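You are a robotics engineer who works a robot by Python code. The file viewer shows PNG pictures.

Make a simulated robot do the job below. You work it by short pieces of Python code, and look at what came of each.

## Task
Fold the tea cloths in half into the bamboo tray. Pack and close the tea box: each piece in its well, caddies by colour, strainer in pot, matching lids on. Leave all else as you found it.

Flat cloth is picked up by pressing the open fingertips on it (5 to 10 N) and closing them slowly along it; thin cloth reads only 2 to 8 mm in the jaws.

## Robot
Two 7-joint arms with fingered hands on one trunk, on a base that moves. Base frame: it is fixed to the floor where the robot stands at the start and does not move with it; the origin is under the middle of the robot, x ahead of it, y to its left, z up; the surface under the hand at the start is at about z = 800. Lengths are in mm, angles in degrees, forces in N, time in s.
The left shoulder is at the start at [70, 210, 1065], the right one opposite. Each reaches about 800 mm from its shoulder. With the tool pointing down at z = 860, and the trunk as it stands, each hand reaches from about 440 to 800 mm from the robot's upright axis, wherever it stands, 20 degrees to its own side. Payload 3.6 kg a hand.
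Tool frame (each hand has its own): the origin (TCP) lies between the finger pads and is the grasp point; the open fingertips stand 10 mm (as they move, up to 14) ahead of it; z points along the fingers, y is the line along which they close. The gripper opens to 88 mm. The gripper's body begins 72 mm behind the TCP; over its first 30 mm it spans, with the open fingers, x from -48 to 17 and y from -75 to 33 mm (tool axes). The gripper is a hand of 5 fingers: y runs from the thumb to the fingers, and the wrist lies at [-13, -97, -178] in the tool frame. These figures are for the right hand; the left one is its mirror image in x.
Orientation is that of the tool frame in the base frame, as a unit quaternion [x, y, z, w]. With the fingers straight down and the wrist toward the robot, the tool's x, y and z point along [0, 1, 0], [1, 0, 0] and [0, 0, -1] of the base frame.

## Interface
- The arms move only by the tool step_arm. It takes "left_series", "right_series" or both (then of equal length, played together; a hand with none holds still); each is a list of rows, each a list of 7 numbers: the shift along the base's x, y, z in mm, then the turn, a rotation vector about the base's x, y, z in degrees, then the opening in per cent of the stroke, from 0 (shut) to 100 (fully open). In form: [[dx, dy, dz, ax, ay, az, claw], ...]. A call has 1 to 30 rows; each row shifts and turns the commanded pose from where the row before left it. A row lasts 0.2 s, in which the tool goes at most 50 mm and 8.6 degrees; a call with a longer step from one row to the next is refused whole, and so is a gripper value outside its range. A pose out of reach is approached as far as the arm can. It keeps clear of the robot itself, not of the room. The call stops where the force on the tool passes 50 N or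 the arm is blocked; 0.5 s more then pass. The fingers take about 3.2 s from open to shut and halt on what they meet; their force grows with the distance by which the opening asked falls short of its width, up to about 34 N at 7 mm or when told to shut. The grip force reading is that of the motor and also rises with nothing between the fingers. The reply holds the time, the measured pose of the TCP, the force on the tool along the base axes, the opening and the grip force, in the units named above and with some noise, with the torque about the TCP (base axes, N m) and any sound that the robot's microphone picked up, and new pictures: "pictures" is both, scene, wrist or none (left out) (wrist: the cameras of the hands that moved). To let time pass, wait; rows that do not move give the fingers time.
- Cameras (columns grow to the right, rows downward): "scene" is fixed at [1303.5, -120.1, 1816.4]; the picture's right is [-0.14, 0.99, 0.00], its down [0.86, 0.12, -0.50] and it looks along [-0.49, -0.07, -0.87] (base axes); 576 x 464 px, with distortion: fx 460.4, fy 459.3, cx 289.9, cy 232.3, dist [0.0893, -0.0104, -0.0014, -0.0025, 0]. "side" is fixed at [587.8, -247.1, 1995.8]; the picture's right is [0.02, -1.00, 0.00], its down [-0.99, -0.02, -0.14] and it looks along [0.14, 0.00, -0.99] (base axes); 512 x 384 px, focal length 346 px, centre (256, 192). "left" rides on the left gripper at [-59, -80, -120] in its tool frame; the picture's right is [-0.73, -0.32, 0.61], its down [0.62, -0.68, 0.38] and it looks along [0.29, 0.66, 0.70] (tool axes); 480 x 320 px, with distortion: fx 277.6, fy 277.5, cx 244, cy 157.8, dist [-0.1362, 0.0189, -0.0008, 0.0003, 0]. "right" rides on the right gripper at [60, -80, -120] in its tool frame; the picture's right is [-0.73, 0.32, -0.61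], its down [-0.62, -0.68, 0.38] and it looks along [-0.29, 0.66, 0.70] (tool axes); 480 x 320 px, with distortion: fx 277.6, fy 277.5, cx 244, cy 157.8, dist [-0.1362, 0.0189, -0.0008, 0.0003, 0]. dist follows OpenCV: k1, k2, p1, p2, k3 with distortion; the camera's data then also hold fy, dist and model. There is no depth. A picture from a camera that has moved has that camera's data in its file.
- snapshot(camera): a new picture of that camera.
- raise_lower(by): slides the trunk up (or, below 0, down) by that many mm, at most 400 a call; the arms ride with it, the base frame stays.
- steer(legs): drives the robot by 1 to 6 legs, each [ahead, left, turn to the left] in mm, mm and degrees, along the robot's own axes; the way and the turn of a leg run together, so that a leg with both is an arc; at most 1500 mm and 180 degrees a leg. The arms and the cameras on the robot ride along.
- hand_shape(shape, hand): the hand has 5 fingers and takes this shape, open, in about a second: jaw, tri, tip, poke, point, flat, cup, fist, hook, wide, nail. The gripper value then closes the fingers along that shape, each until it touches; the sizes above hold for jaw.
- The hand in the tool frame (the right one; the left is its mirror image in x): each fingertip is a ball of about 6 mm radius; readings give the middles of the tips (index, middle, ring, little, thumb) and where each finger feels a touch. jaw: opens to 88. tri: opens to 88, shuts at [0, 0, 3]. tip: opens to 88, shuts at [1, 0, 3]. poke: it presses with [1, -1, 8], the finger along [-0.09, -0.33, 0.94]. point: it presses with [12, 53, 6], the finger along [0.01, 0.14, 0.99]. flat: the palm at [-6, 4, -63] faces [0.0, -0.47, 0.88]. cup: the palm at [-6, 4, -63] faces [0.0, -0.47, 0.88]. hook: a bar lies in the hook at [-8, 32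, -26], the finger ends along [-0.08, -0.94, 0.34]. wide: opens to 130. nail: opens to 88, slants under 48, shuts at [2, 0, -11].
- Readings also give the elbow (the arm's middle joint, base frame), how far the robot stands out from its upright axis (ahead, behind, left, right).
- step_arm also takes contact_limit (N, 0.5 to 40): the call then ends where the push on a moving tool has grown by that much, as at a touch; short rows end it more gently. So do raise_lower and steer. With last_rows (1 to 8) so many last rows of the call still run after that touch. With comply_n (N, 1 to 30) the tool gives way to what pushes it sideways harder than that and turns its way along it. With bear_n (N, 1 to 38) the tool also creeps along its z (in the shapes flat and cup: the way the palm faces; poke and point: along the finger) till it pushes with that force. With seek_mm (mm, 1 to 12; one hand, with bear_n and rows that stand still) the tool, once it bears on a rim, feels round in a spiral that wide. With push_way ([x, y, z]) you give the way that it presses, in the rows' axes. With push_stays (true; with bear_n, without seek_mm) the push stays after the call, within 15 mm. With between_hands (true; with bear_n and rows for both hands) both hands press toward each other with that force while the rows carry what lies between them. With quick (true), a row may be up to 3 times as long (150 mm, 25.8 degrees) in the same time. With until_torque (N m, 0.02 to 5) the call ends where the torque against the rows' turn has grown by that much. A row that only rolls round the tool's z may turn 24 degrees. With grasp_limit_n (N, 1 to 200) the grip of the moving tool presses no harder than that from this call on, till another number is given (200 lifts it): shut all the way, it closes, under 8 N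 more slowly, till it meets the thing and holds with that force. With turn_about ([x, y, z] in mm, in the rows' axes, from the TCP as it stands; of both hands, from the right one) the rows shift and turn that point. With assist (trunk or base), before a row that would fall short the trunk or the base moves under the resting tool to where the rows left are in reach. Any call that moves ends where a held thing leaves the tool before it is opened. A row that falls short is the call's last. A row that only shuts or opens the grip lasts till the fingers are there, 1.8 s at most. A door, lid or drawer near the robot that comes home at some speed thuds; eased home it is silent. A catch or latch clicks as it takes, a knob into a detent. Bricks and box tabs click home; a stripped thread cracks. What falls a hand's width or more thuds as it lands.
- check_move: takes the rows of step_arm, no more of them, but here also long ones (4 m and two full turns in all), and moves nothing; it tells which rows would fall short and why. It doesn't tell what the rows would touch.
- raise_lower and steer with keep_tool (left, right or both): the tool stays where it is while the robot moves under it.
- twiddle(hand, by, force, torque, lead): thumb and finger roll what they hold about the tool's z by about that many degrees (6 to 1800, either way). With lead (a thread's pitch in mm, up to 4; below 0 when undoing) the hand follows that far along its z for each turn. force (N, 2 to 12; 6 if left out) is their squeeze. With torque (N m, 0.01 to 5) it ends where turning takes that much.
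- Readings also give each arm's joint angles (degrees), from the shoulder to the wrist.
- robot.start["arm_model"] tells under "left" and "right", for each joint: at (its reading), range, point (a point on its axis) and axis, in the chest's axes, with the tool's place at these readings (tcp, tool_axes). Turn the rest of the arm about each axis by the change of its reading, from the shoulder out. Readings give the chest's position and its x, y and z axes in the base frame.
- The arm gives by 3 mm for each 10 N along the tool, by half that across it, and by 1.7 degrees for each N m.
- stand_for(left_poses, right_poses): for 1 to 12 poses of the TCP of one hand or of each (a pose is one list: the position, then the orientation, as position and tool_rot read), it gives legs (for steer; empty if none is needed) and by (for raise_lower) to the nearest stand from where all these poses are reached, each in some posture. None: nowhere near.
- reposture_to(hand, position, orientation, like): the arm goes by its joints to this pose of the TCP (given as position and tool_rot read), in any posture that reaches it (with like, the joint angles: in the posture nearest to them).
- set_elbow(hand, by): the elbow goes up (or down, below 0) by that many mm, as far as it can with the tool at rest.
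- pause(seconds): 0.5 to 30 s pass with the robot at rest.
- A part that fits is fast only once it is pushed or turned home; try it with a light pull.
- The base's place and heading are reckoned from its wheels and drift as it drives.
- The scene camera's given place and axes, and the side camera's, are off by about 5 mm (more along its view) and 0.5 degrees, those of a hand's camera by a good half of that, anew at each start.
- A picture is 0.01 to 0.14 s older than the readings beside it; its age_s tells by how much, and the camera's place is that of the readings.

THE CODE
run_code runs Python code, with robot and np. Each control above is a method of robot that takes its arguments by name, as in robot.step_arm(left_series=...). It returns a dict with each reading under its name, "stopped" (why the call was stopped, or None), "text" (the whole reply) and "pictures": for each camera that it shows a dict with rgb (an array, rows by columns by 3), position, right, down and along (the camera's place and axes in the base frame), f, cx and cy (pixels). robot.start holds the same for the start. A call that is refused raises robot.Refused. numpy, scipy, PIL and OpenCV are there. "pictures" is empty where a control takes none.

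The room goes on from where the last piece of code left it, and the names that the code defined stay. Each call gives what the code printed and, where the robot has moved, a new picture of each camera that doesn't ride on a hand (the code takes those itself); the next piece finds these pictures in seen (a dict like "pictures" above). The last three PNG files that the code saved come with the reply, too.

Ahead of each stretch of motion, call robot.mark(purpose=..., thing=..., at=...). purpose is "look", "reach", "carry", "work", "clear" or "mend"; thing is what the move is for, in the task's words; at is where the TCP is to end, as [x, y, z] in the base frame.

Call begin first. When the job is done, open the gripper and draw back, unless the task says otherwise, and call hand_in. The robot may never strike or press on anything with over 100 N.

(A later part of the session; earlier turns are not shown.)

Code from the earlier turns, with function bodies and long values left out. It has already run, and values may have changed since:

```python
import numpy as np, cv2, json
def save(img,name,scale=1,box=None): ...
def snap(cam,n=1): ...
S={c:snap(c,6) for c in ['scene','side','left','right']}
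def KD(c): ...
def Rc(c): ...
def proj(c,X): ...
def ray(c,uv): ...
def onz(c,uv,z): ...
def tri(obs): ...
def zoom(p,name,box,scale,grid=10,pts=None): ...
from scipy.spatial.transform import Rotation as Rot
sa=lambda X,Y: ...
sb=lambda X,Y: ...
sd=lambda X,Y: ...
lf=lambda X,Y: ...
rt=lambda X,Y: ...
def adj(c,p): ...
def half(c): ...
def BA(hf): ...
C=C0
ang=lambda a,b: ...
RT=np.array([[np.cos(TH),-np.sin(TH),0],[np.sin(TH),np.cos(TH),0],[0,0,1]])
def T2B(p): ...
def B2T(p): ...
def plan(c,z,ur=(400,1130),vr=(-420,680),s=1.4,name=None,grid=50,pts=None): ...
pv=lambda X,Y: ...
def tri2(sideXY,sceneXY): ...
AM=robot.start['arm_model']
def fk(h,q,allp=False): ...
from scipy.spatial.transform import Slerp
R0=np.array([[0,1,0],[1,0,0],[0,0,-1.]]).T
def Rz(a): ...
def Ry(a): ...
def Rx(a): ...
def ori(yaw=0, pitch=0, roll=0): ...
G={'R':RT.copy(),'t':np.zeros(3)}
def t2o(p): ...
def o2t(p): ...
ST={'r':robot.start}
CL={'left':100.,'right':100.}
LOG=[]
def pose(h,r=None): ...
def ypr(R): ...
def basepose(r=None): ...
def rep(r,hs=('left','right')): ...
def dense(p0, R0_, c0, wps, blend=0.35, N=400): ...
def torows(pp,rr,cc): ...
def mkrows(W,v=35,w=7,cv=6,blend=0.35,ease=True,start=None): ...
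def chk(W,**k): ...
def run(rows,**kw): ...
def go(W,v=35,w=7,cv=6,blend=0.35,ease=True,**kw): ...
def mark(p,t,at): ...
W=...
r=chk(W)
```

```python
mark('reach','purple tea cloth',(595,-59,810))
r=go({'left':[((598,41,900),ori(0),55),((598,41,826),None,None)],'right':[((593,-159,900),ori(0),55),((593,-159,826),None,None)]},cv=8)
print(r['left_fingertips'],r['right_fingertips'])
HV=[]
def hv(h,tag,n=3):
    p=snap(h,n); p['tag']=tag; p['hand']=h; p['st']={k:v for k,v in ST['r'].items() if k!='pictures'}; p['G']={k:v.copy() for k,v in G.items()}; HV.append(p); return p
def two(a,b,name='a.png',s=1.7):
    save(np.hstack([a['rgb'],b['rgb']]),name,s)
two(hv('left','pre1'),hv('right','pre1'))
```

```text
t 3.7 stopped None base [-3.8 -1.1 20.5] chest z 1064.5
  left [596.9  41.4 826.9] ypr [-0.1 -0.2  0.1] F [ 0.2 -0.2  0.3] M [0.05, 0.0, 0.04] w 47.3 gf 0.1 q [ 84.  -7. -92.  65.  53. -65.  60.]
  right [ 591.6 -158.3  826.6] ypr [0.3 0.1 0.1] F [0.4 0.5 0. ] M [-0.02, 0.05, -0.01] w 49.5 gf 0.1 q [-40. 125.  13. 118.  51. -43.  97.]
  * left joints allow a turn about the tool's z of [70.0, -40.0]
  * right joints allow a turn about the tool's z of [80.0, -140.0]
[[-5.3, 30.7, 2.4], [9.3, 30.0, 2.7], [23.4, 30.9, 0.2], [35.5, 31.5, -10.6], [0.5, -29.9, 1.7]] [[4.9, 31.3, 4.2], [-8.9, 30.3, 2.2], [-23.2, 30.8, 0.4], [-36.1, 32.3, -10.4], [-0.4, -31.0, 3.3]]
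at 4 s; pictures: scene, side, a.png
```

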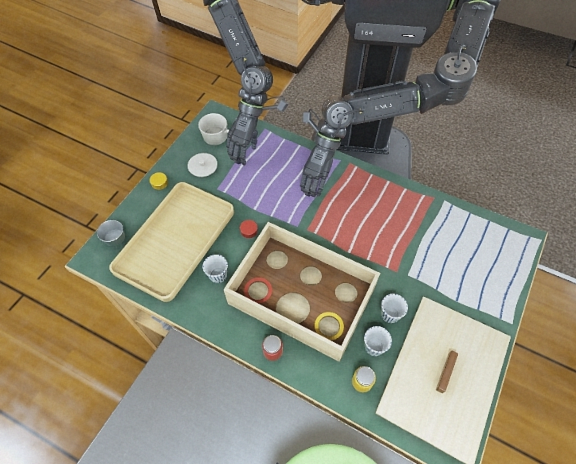

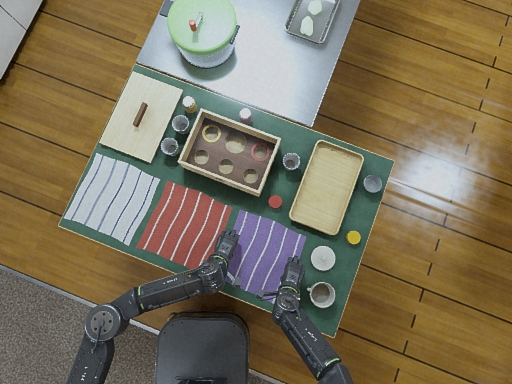

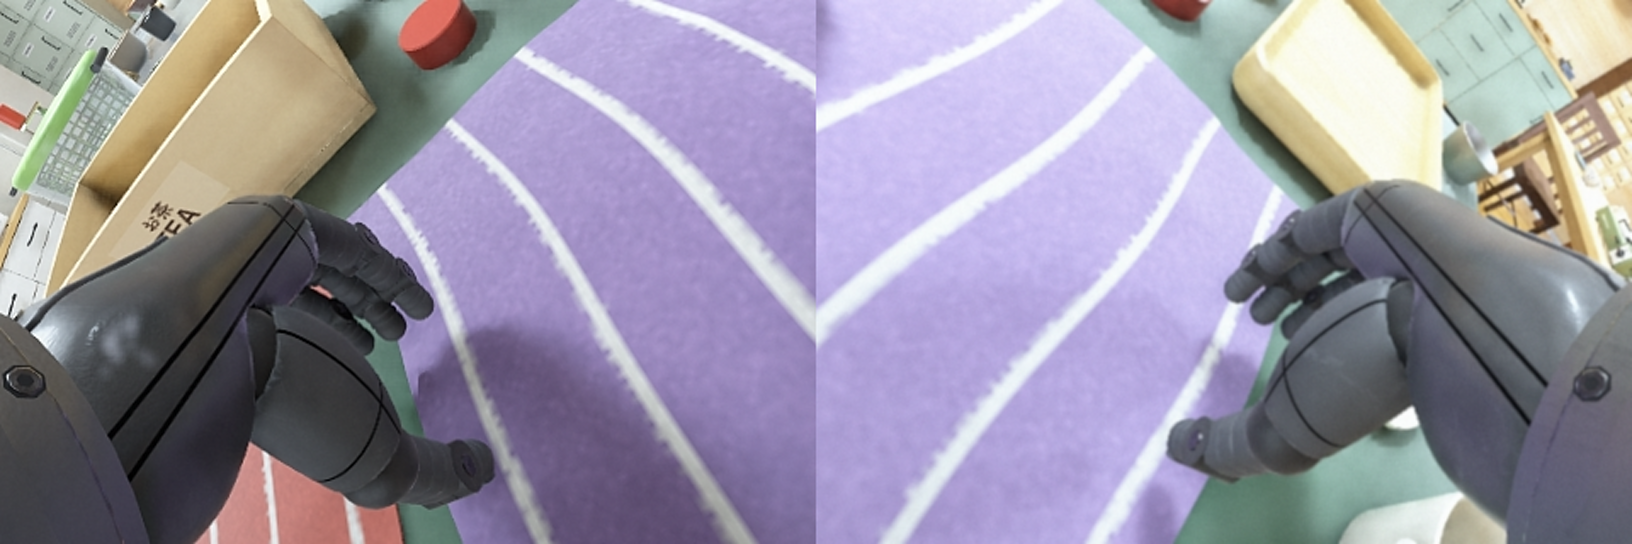

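```python
def still(hs,cl):
    return {h:[[0,0,0,0,0,0,float(c)] for c in cl] for h in hs}
LR=('left','right')
r=go({'left':[((598,41,813),ori(0),55)],'right':[((593,-159,813),ori(0),55)]},v=7)
r=run(still(LR,[55]*4),bear_n=7)
```

```text
t 4.7 stopped None base [-3.8 -1.1 20.5] chest z 1064.5
  left [597.8  41.3 813. ] ypr [-0.2  0.3 -0. ] F [0.4 0.  0.5] M [0.03, 0.05, 0.0] w 47.3 gf 0.0 q [ 82.  -7. -93.  65.  52. -63.  61.]
  right [ 592.7 -158.8  813.3] ypr [-0.3 -0.1  0.1] F [-0.1 -0.6  0.2] M [0.06, 0.0, 0.04] w 49.5 gf 0.1 q [-43. 125.  14. 117.  49. -43.  99.]
  * left joints allow a turn about the tool's z of [70.0, -40.0]
  * right joints allow a turn about the tool's z of [80.0, -140.0]
t 6.2 stopped None base [-3.8 -1.1 20.5] chest z 1064.5
  left [597.6  41.  810.6] ypr [-0.2  0.6 -0.1] F [0.9 0.3 7. ] M [0.06, -0.02, 0.01] w 47.6 gf 0.0 q [ 82.  -7. -93.  64.  51. -63.  61.]
  right [ 592.8 -159.2  810.2] ypr [-0.3  0.2  0. ] F [ 1.2 -0.1  7.6] M [-0.13, -0.01, 0.0] w 49.0 gf 0.0 q [-44. 125.  15. 117.  48. -43. 100.]
  * left_mean force [0.78, -0.08, 4.95]
  * right_mean force [0.9, -0.6, 4.8]
  * left joints allow a turn about the tool's z of [70.0, -40.0]
  * right joints allow a turn about the tool's z of [90.0, -140.0]
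at 6 s; pictures: scene, side
```

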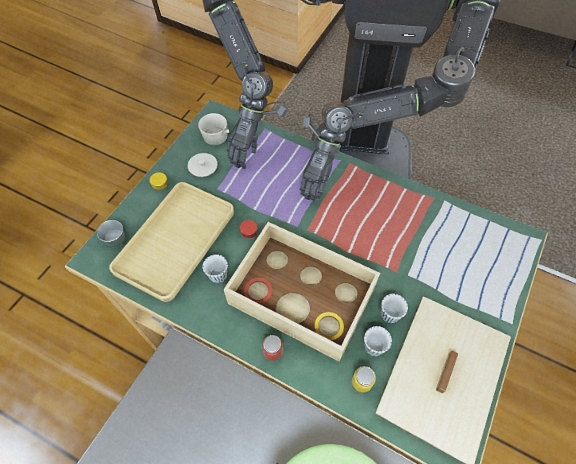

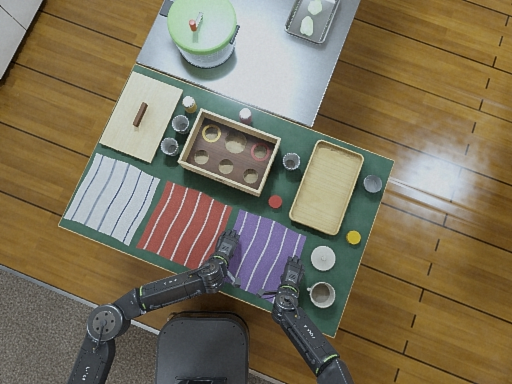

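```python
mark('work','purple tea cloth',(595,-59,810))
r=run(still(LR,[50,45,40,35,30,25,20,15,10,5,0,0,0]),bear_n=7)
print(r['text'])
two(hv('left','pinch1'),hv('right','pinch1'))
zoom(snap('scene',3),'b.png',(200,100,360,240),7,20);
```

```text
t 7.4 stopped stopped in row 2 (right hand): the held thing left the tool; the commanded pose is now the measured one base [-3.9 -1.1 20.5] chest z 1064.5
  left [598.6  40.6 810.8] ypr [-0.2  0.7 -0. ] F [-0.5  0.5  2.6] M [0.0, -0.01, 0.0] w 34.3 gf 0.0 q [ 82.  -7. -93.  64.  51. -63.  61.]
  right [ 593.5 -159.5  810.1] ypr [-0.3  0.2  0.1] F [ 0.3 -0.9  3.4] M [0.04, 0.03, 0.01] w 37.1 gf 0.1 q [-44. 125.  15. 117.  48. -43.  99.]
  * left_mean force [0.93, -0.44, 4.43]
  * right_mean force [3.31, -1.04, 5.0]
  * left joints allow a turn about the tool's z of [70.0, -40.0]
  * right joints allow a turn about the tool's z of [90.0, -140.0]
  * stopped in row 2 (right hand) the held thing left the tool; the commanded pose is now the measured one
clock: 7.4
left_position: [575.2, -170.6, 810.8]
left_tool_rot: [0.822, 0.569, 0.003, 0.005]
left_contact_force: [-0.3, 0.6, 2.6]
left_mean force: [0.93, -0.44, 4.43]
left_torque: [0.0, -0.01, 0.0]
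left_gripper_width: 34.3
left_gripper_force: 0.0
left_shape: jaw
left_fingertips: [[-4.3, 24.8, 2.8], [9.5, 23.6, 3.5], [23.2, 26.2, 0.2], [35.8, 26.3, -10.2], [0.1, -23.5, 2.2]]
left_joint angles: [81.8, -7.1, -93.2, 64.3, 51.1, -62.8, 60.9]
left_elbow: [368.0, 144.0, 1020.0]
right_position: [500.7, -356.4, 810.1]
right_tool_rot: [0.823, 0.569, 0.002, 0.001]
right_contact_force: [0.0, -1.0, 3.4]
right_mean force: [3.31, -1.04, 5.0]
right_torque: [0.04, 0.03, 0.01]
right_gripper_width: 37.1
right_gripper_force: 0.1
right_shape: jaw
right_fingertips: [[4.9, 26.0, 3.4], [-9.0, 23.5, 3.1], [-22.6, 26.0, 0.2], [-35.7, 28.8, -10.0], [-0.7, -24.6, 1.7]]
right_joint angles: [-43.9, 124.6, 14.6, 116.9, 47.7, -42.7, 99.4]
right_elbow: [215.0, -459.0, 1175.0]
left joints allow a turn about the tool's z of: [70.0, -40.0]
right joints allow a turn about the tool's z of: [90.0, -140.0]
trunk travel left (down, up): [-600.0, 340.0]
robot x, y, heading: [-4.0, 0.3, 0.1]
stands out: [630.0, 270.0, 270.0, 540.0]
chest position: [2.1, -1.6, 1064.5]
chest axes: [[1.0, -0.0001, -0.0021], [0.0001, 1.0, 0.0015], [0.0021, -0.0015, 1.0]]
stopped in row 2 (right hand): the held thing left the tool; the commanded pose is now the measured one
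at 8 s; pictures: scene, side, a.png, b.png
```

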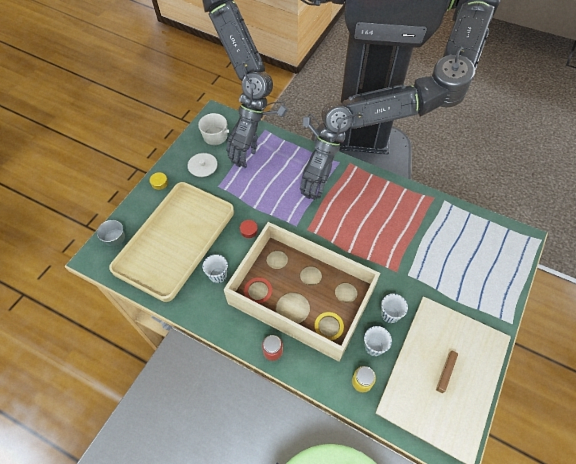

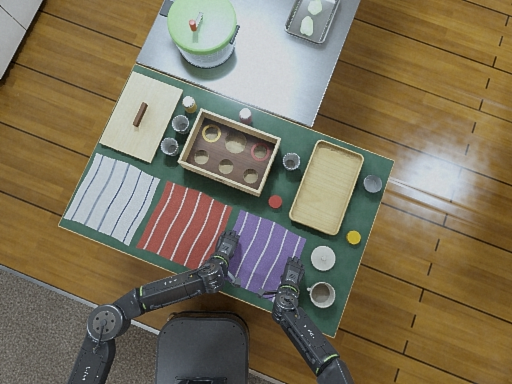

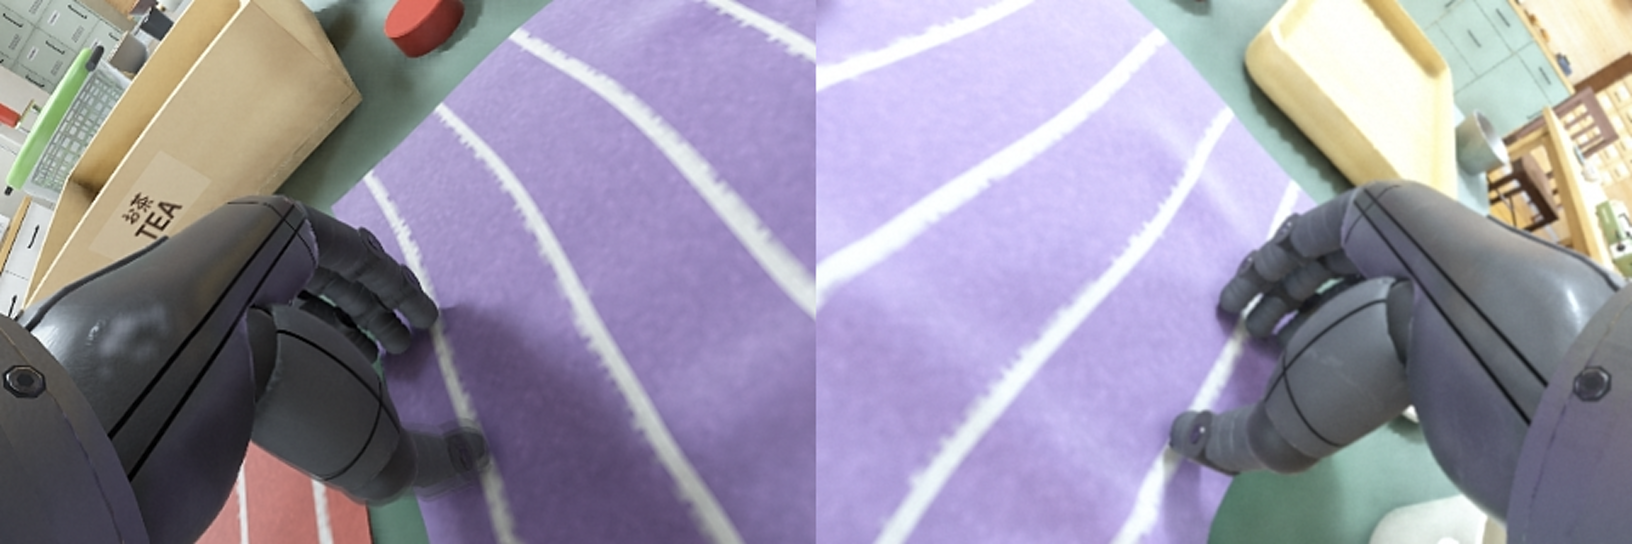

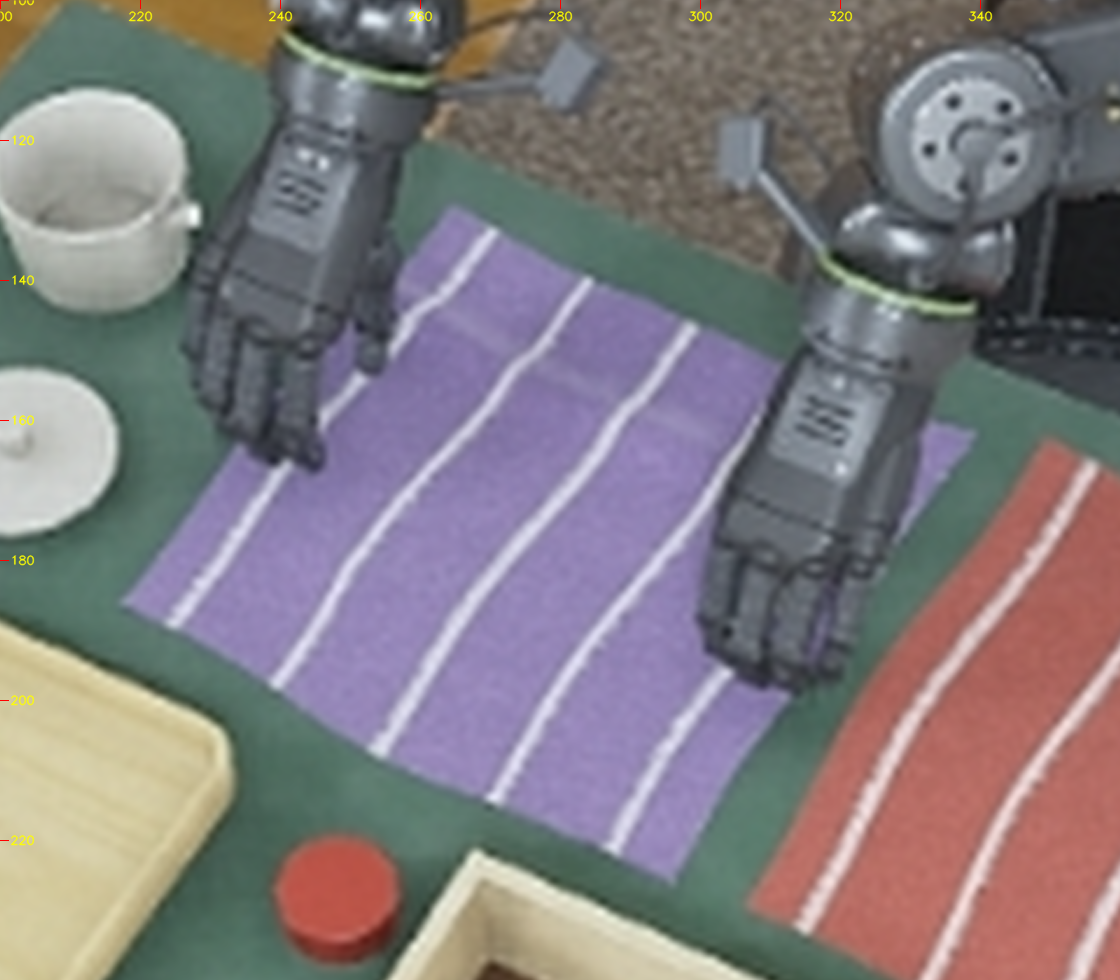

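```python
r=run(still(LR,[38,38,38,33,28,23,18,13,8,0,0,0]),bear_n=7)
two(hv('left','pinch1',1),hv('right','pinch1',1))
zoom(snap('scene',3),'b.png',(200,100,360,240),7,20);
```

```text
t 9.0 stopped stopped in row 1 (right hand): the held thing left the tool; the commanded pose is now the measured one base [-3.7 -1.  20.5] chest z 1064.5
  left [599.3  40.7 809.6] ypr [-0.2  0.6  0. ] F [-0.9  0.7  2.9] M [-0.04, -0.1, 0.01] w 15.8 gf 15.6 q [ 82.  -7. -93.  64.  51. -63.  61.]
  right [ 594.9 -158.6  810.3] ypr [-0.2  0.1  0.1] F [2.  0.3 3.1] M [-0.02, 0.04, -0.02] w 34.7 gf 0.0 q [-44. 125.  15. 117.  48. -43.  99.]
  * left joints allow a turn about the tool's z of [70.0, -40.0]
  * right joints allow a turn about the tool's z of [90.0, -140.0]
  * stopped in row 1 (right hand) the held thing left the tool; the commanded pose is now the measured one
at 9 s; pictures: scene, side, a.png, b.png
```

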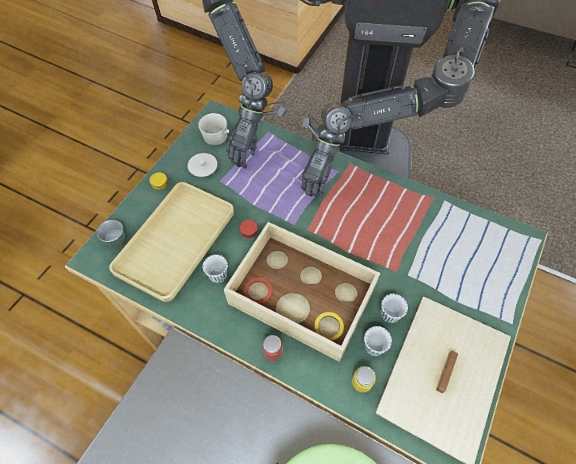

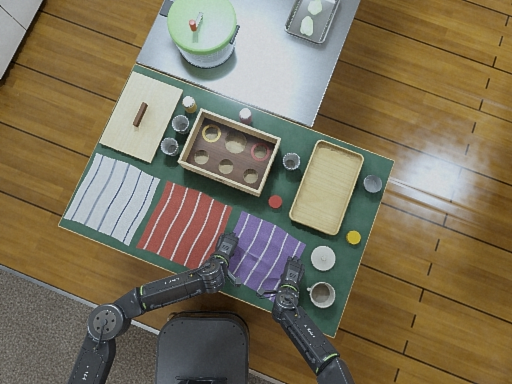

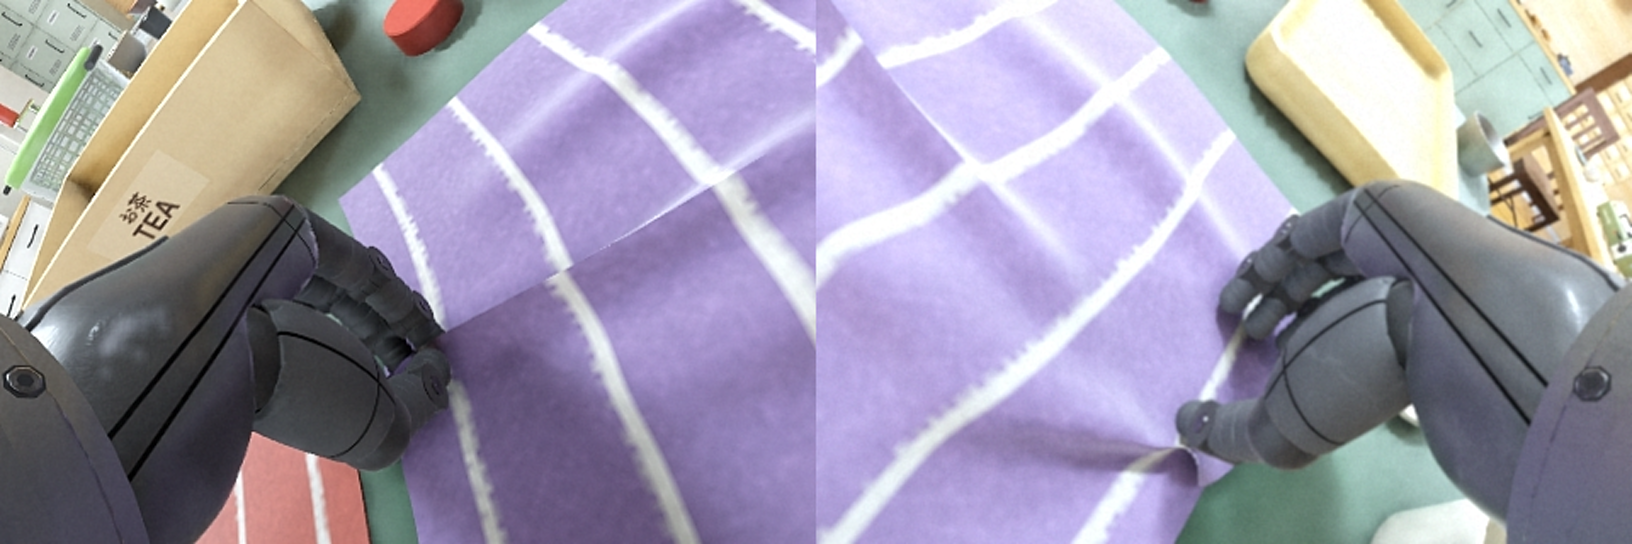

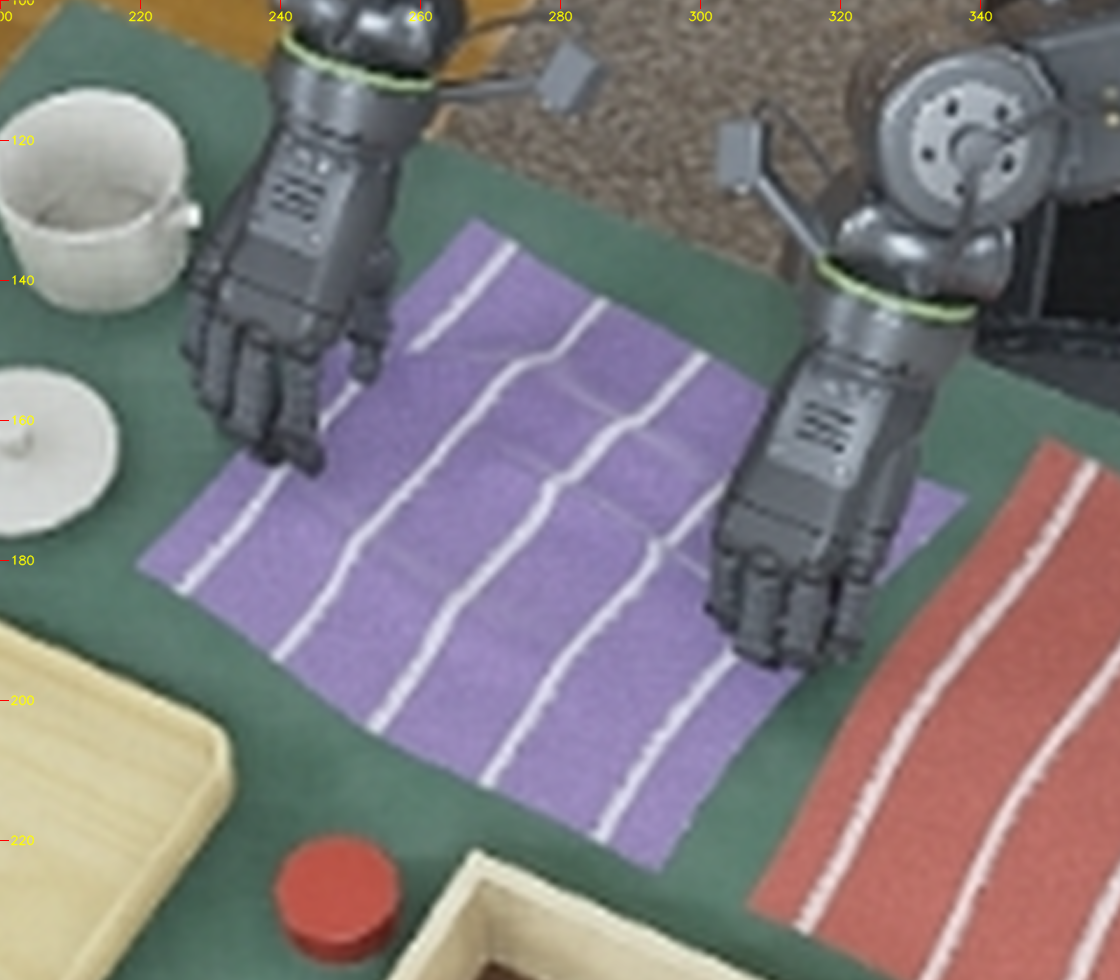

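```python
print(ST['r']['text'])
sc=snap('scene',4); sc=dict(sc,**{k:C['scene'][k] for k in('position','right','down','along')})
def fx(cam,n=3):
    p=snap(cam,n); return dict(p,**{k:C[cam][k] for k in('position','right','down','along')})
plan(fx('scene'),802,ur=(440,760),vr=(-230,110),s=3,name='a.png',grid=20)
plan(fx('side'),802,ur=(440,760),vr=(-230,110),s=3,name='b.png',grid=20)
p=snap('right',2);
plan(p,802,ur=(440,760),vr=(-230,110),s=3,name='c.png',grid=20);
```

```text
clock: 9.0
left_position: [575.9, -170.8, 809.6]
left_tool_rot: [0.822, 0.569, 0.003, 0.004]
left_contact_force: [-0.6, 1.0, 2.9]
left_torque: [-0.04, -0.1, 0.01]
left_gripper_width: 15.8
left_gripper_force: 15.6
left_shape: jaw
left_fingertips: [[-4.7, 9.9, 2.3], [9.3, 10.9, 2.0], [23.5, 9.6, -0.1], [34.7, 10.2, -9.7], [-1.7, -0.2, -3.5]]
left_joint angles: [81.7, -7.1, -93.2, 64.1, 51.0, -62.7, 60.8]
left_elbow: [367.0, 143.0, 1019.0]
right_position: [502.3, -356.0, 810.3]
right_tool_rot: [0.822, 0.569, 0.001, 0.0]
right_contact_force: [2.0, -0.4, 3.1]
right_torque: [-0.02, 0.04, -0.02]
right_gripper_width: 34.7
right_gripper_force: 0.0
right_shape: jaw
right_fingertips: [[4.9, 24.7, 2.9], [-9.0, 23.5, 3.1], [-23.0, 24.0, 0.4], [-36.1, 24.5, -9.8], [-0.7, -24.6, 1.7]]
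right_joint angles: [-44.0, 124.7, 14.7, 116.8, 47.9, -42.6, 99.2]
right_elbow: [216.0, -458.0, 1175.0]
left joints allow a turn about the tool's z of: [70.0, -40.0]
right joints allow a turn about the tool's z of: [90.0, -140.0]
trunk travel left (down, up): [-600.0, 340.0]
robot x, y, heading: [-3.8, 0.3, 0.1]
stands out: [620.0, 270.0, 270.0, 540.0]
chest position: [3.0, -1.6, 1064.5]
chest axes: [[1.0, 0.0001, -0.0028], [-0.0001, 1.0, 0.0015], [0.0028, -0.0015, 1.0]]
stopped in row 1 (right hand): the held thing left the tool; the commanded pose is now the measured one
at 9 s; pictures: a.png, b.png, c.png
```

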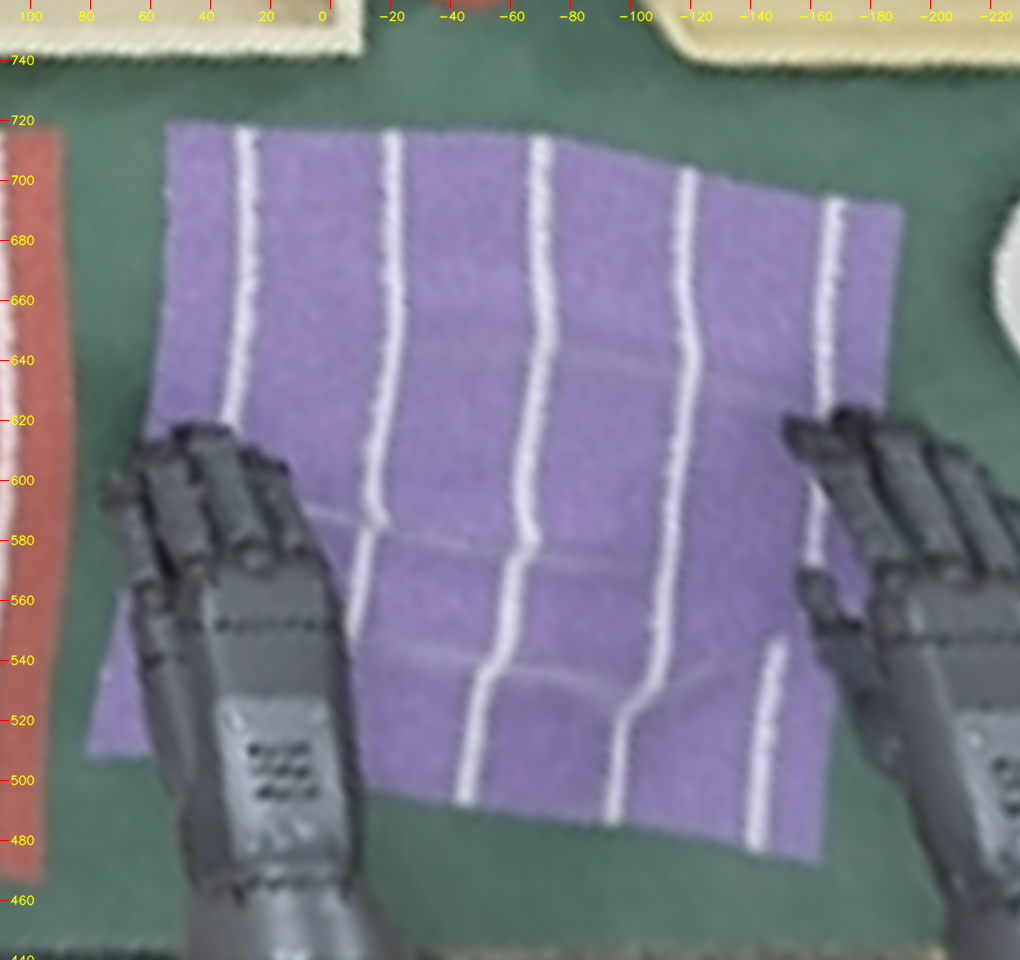

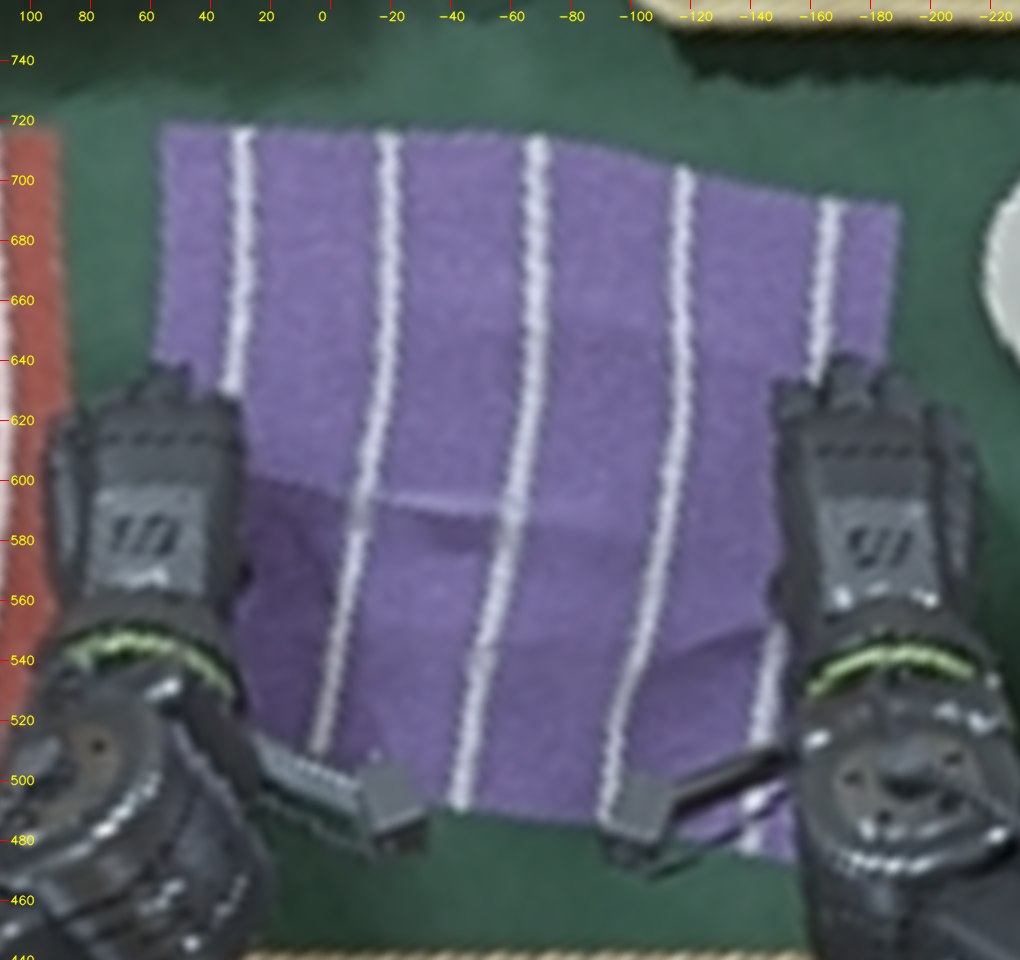

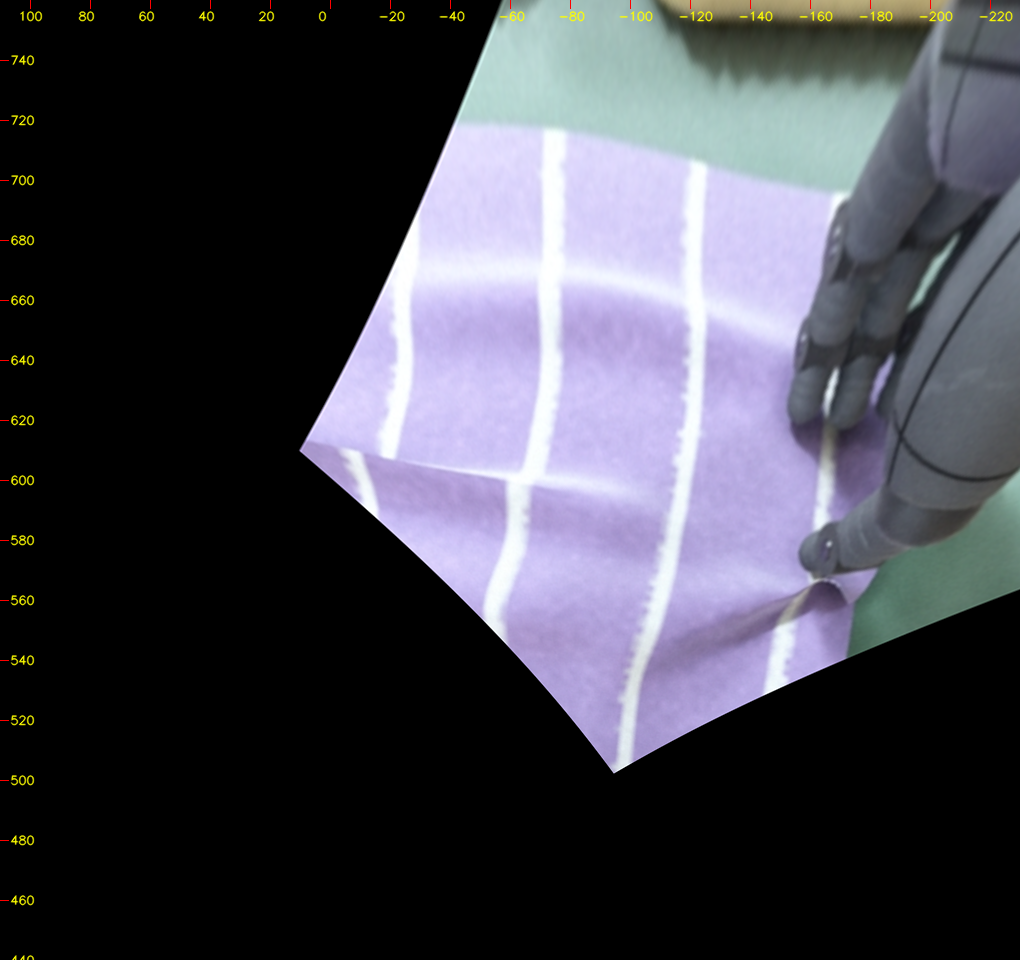

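```python
mark('mend','purple tea cloth',(594,-161,820))
CL['right']=40
rows=mkrows({'right':[((595,-159,809.3),ori(0,1.2),40)]},v=2,ease=False)
p,R=np.array([595,-159,809.3]),ori(0,1.2)
rows['right']+=mkrows({'right':[((620,-158,809.3),None,40)]},v=6,start={'right':(p,R)})['right']
p=np.array([620,-158,809.3])
rows['right']+=mkrows({'right':[((620,-158,824),None,40),((596,-160,824),None,55)]},v=8,start={'right':(p,R)})['right']
r=run(rows); print(r['right_fingertips'])
plan(fx('scene'),802,ur=(440,760),vr=(-230,110),s=3,name='a.png',grid=20)
p=hv('right','mend',1)
save(p['rgb'],'b.png',2.5)
```

```text
t 12.5 stopped None base [-3.8 -1.1 20.5] chest z 1064.5
  right [ 595.2 -160.1  824. ] ypr [0.3 1.2 0.1] F [ 1.1 -0.4 -0.6] M [0.1, 0.06, 0.03] w 48.6 gf 0.1 q [-41. 124.  14. 118.  48. -43.  98.]
  * right joints allow a turn about the tool's z of [90.0, -140.0]
[[4.9, 30.0, 4.6], [-8.5, 29.8, 2.5], [-22.8, 30.2, 0.3], [-36.4, 32.0, -10.6], [0.5, -31.1, 3.6]]
at 13 s; pictures: scene, side, a.png, b.png
```

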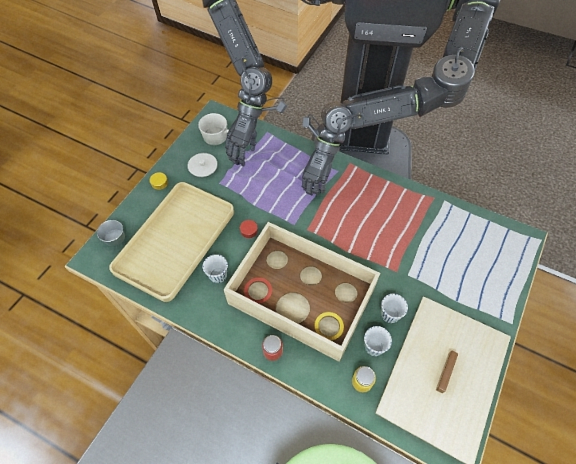

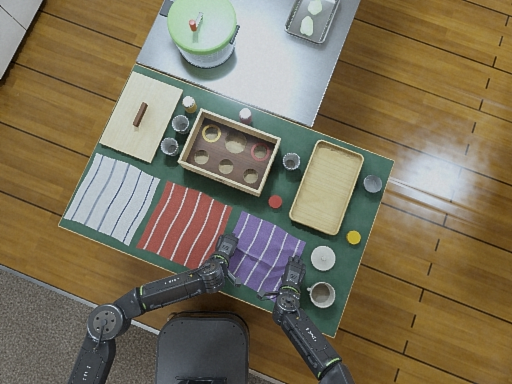

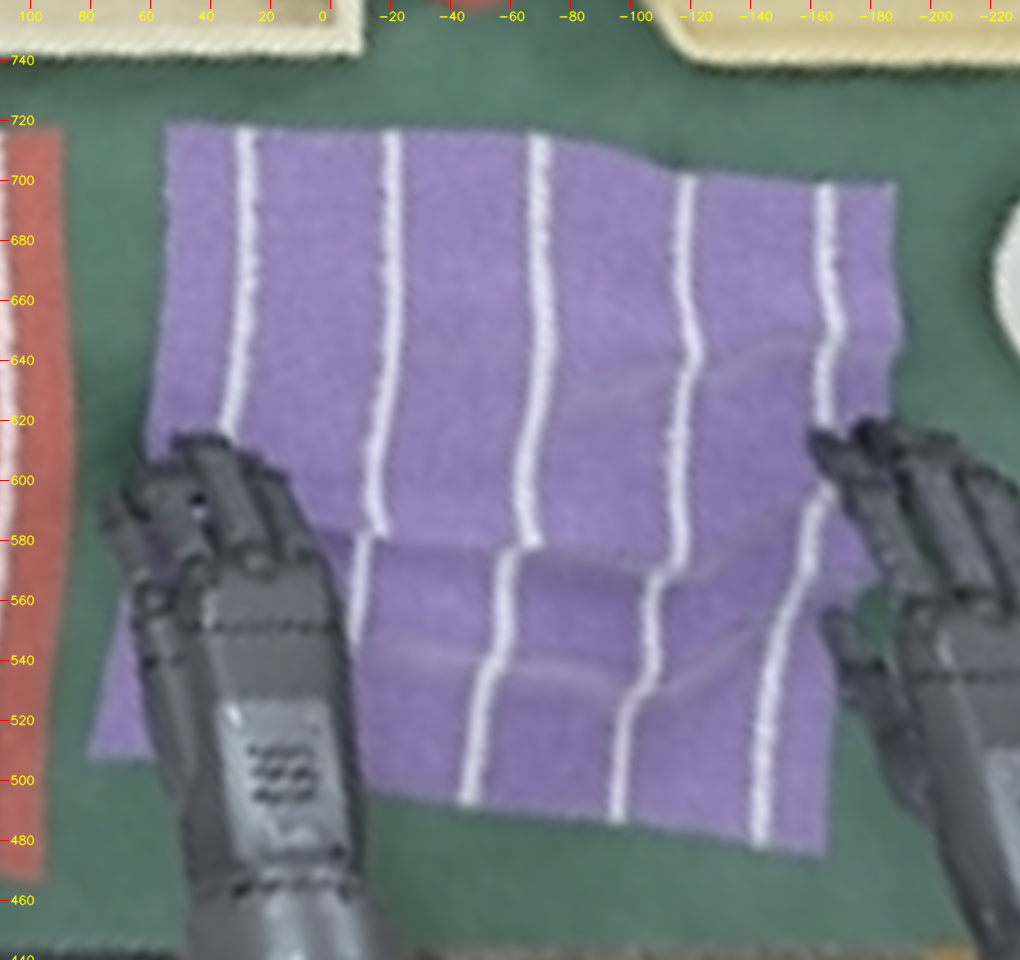

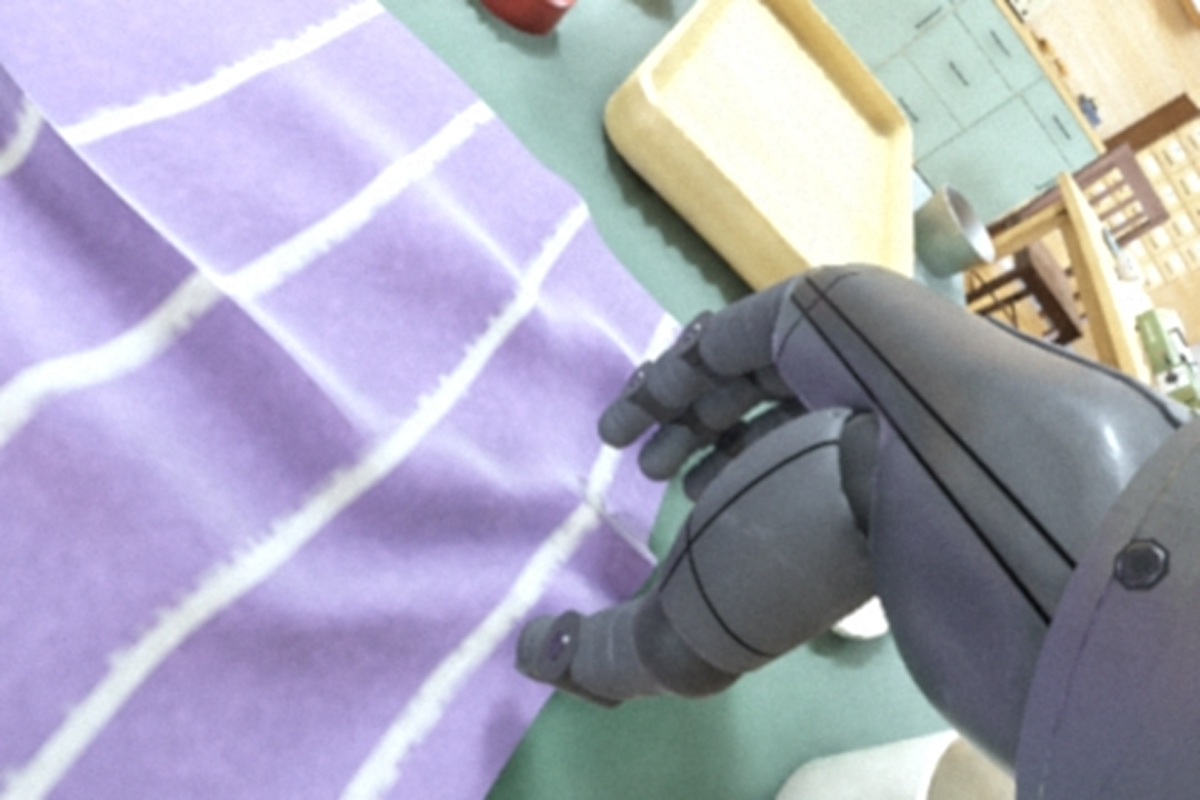

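```python
mark('work','purple tea cloth',(589,-155,810))
r=go({'right':[((589,-155,812.5),ori(0,0.8),55)]},v=7)
r=run(still(['right'],[55,55,55,55,55,0,0,0]),bear_n=9); print(r['right_fingertips'],r['left_fingertips'],r['left_gripper_width'],r['left_gripper_force'])
plan(fx('scene'),802,ur=(440,760),vr=(-230,110),s=3,name='a.png',grid=20)
two(hv('left','pinch1',1),hv('right','pinch1',1),'b.png')
```

```text
t 13.6 stopped None base [-3.8 -1.1 20.5] chest z 1064.5
  right [ 588.9 -154.8  811.8] ypr [-0.3  1.1  0.2] F [ 0.8 -1.  -0.4] M [0.14, 0.02, 0.08] w 48.8 gf 0.1 q [-44. 124.  16. 119.  46. -45. 101.]
  * right joints allow a turn about the tool's z of [80.0, -140.0]
t 17.4 stopped None base [-3.8 -1.1 20.5] chest z 1064.6
  right [ 589.6 -154.2  810.1] ypr [-0.1  1.3 -0.1] F [ 2.1  0.9 10.6] M [0.01, 0.11, 0.01] w 0.7 gf 33.4 q [-45. 124.  16. 118.  45. -45. 101.]
  * left_mean force [1.07, -0.02, 4.15]
  * right_mean force [0.48, -0.32, 8.2]
  * right joints allow a turn about the tool's z of [90.0, -150.0]
[[5.0, 0.9, 2.6], [-6.4, 3.9, 1.9], [-24.2, -1.3, -0.3], [-35.5, 0.0, -9.9], [-0.1, -8.8, -0.3]] [[-5.1, 9.8, 3.9], [9.0, 8.0, 3.2], [23.5, 5.1, 0.4], [35.4, 4.5, -9.9], [-0.8, -10.7, 1.2]] 8.0 0.9
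at 17 s; pictures: scene, side, a.png, b.png
```

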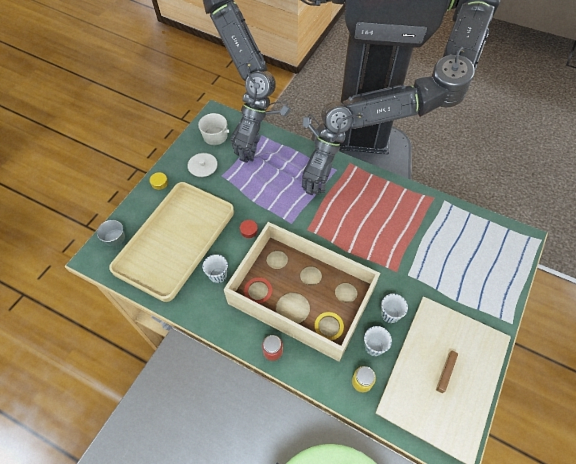

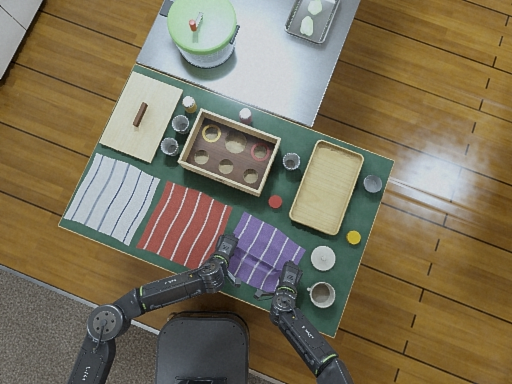

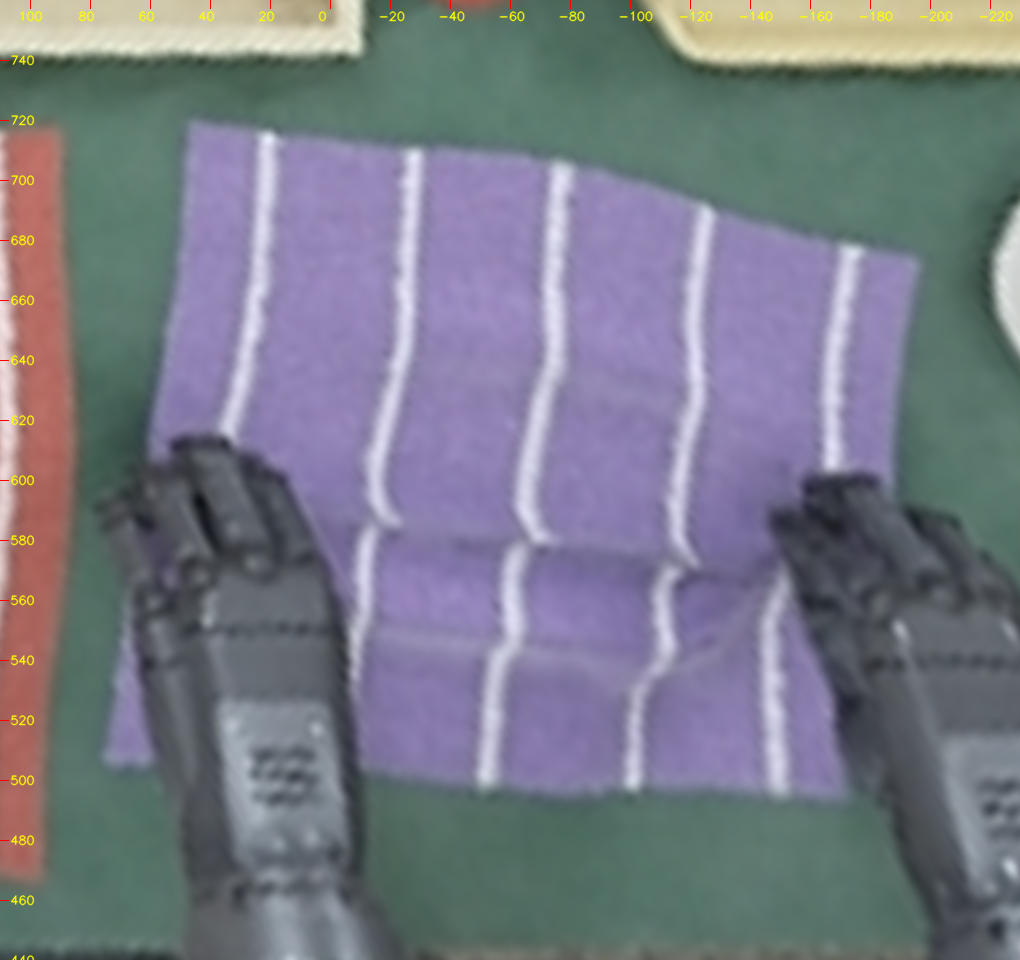

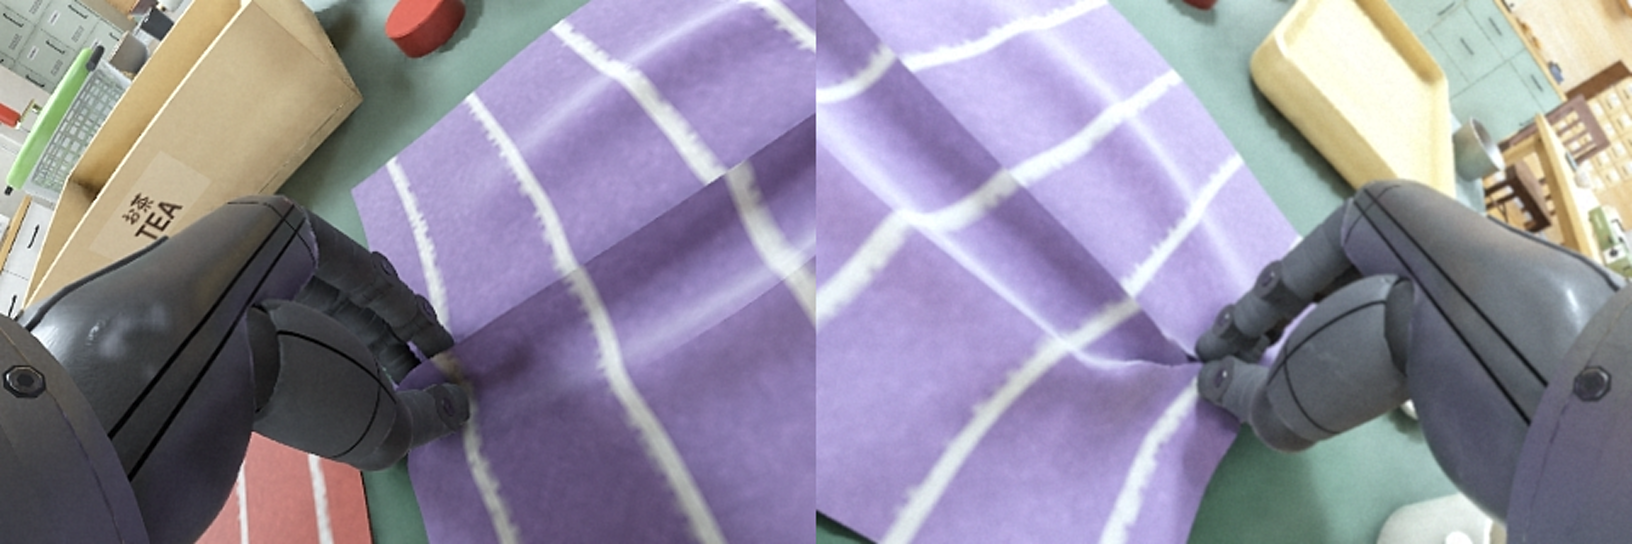

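```python
mark('mend','purple tea cloth',(611,38,812))
CL['left']=10
r=run(still(['left'],[50,50]),bear_n=6)
r=go({'left':[((602,40,819),None,52),((611,38,819),ori(0,0.5),55)]},v=7)
print(r['left_fingertips'])
plan(fx('scene'),802,ur=(440,760),vr=(-230,110),s=3,name='a.png',grid=20)
p=hv('left','mend',1)
save(p['rgb'],'b.png',2.5)
```

```text
t 19.1 stopped None base [-3.8 -1.  20.5] chest z 1064.5
  left [598.2  40.8 808.8] ypr [-0.2  0.6 -0.1] F [-0.2  0.2  2.4] M [-0.05, -0.05, -0.03] w 23.0 gf 8.8 q [ 82.  -7. -93.  64.  51. -63.  61.]
  * left_mean force [0.26, -0.07, 2.26]
  * right_mean force [1.74, 3.12, 11.27]
  * left joints allow a turn about the tool's z of [70.0, -40.0]
t 21.0 stopped None base [-3.8 -1.1 20.5] chest z 1064.5
  left [611.3  38.  818. ] ypr [-0.2  0.6 -0.1] F [0.1 0.3 0.4] M [-0.02, 0.03, -0.03] w 48.6 gf 0.1 q [ 82. -10. -92.  59.  53. -62.  57.]
  * left joints allow a turn about the tool's z of [60.0, -30.0]
[[-5.5, 29.6, 3.4], [8.8, 30.4, 3.2], [23.5, 29.5, -0.3], [35.8, 31.4, -9.7], [0.7, -30.6, 2.7]]
at 21 s; pictures: scene, side, a.png, b.png
```

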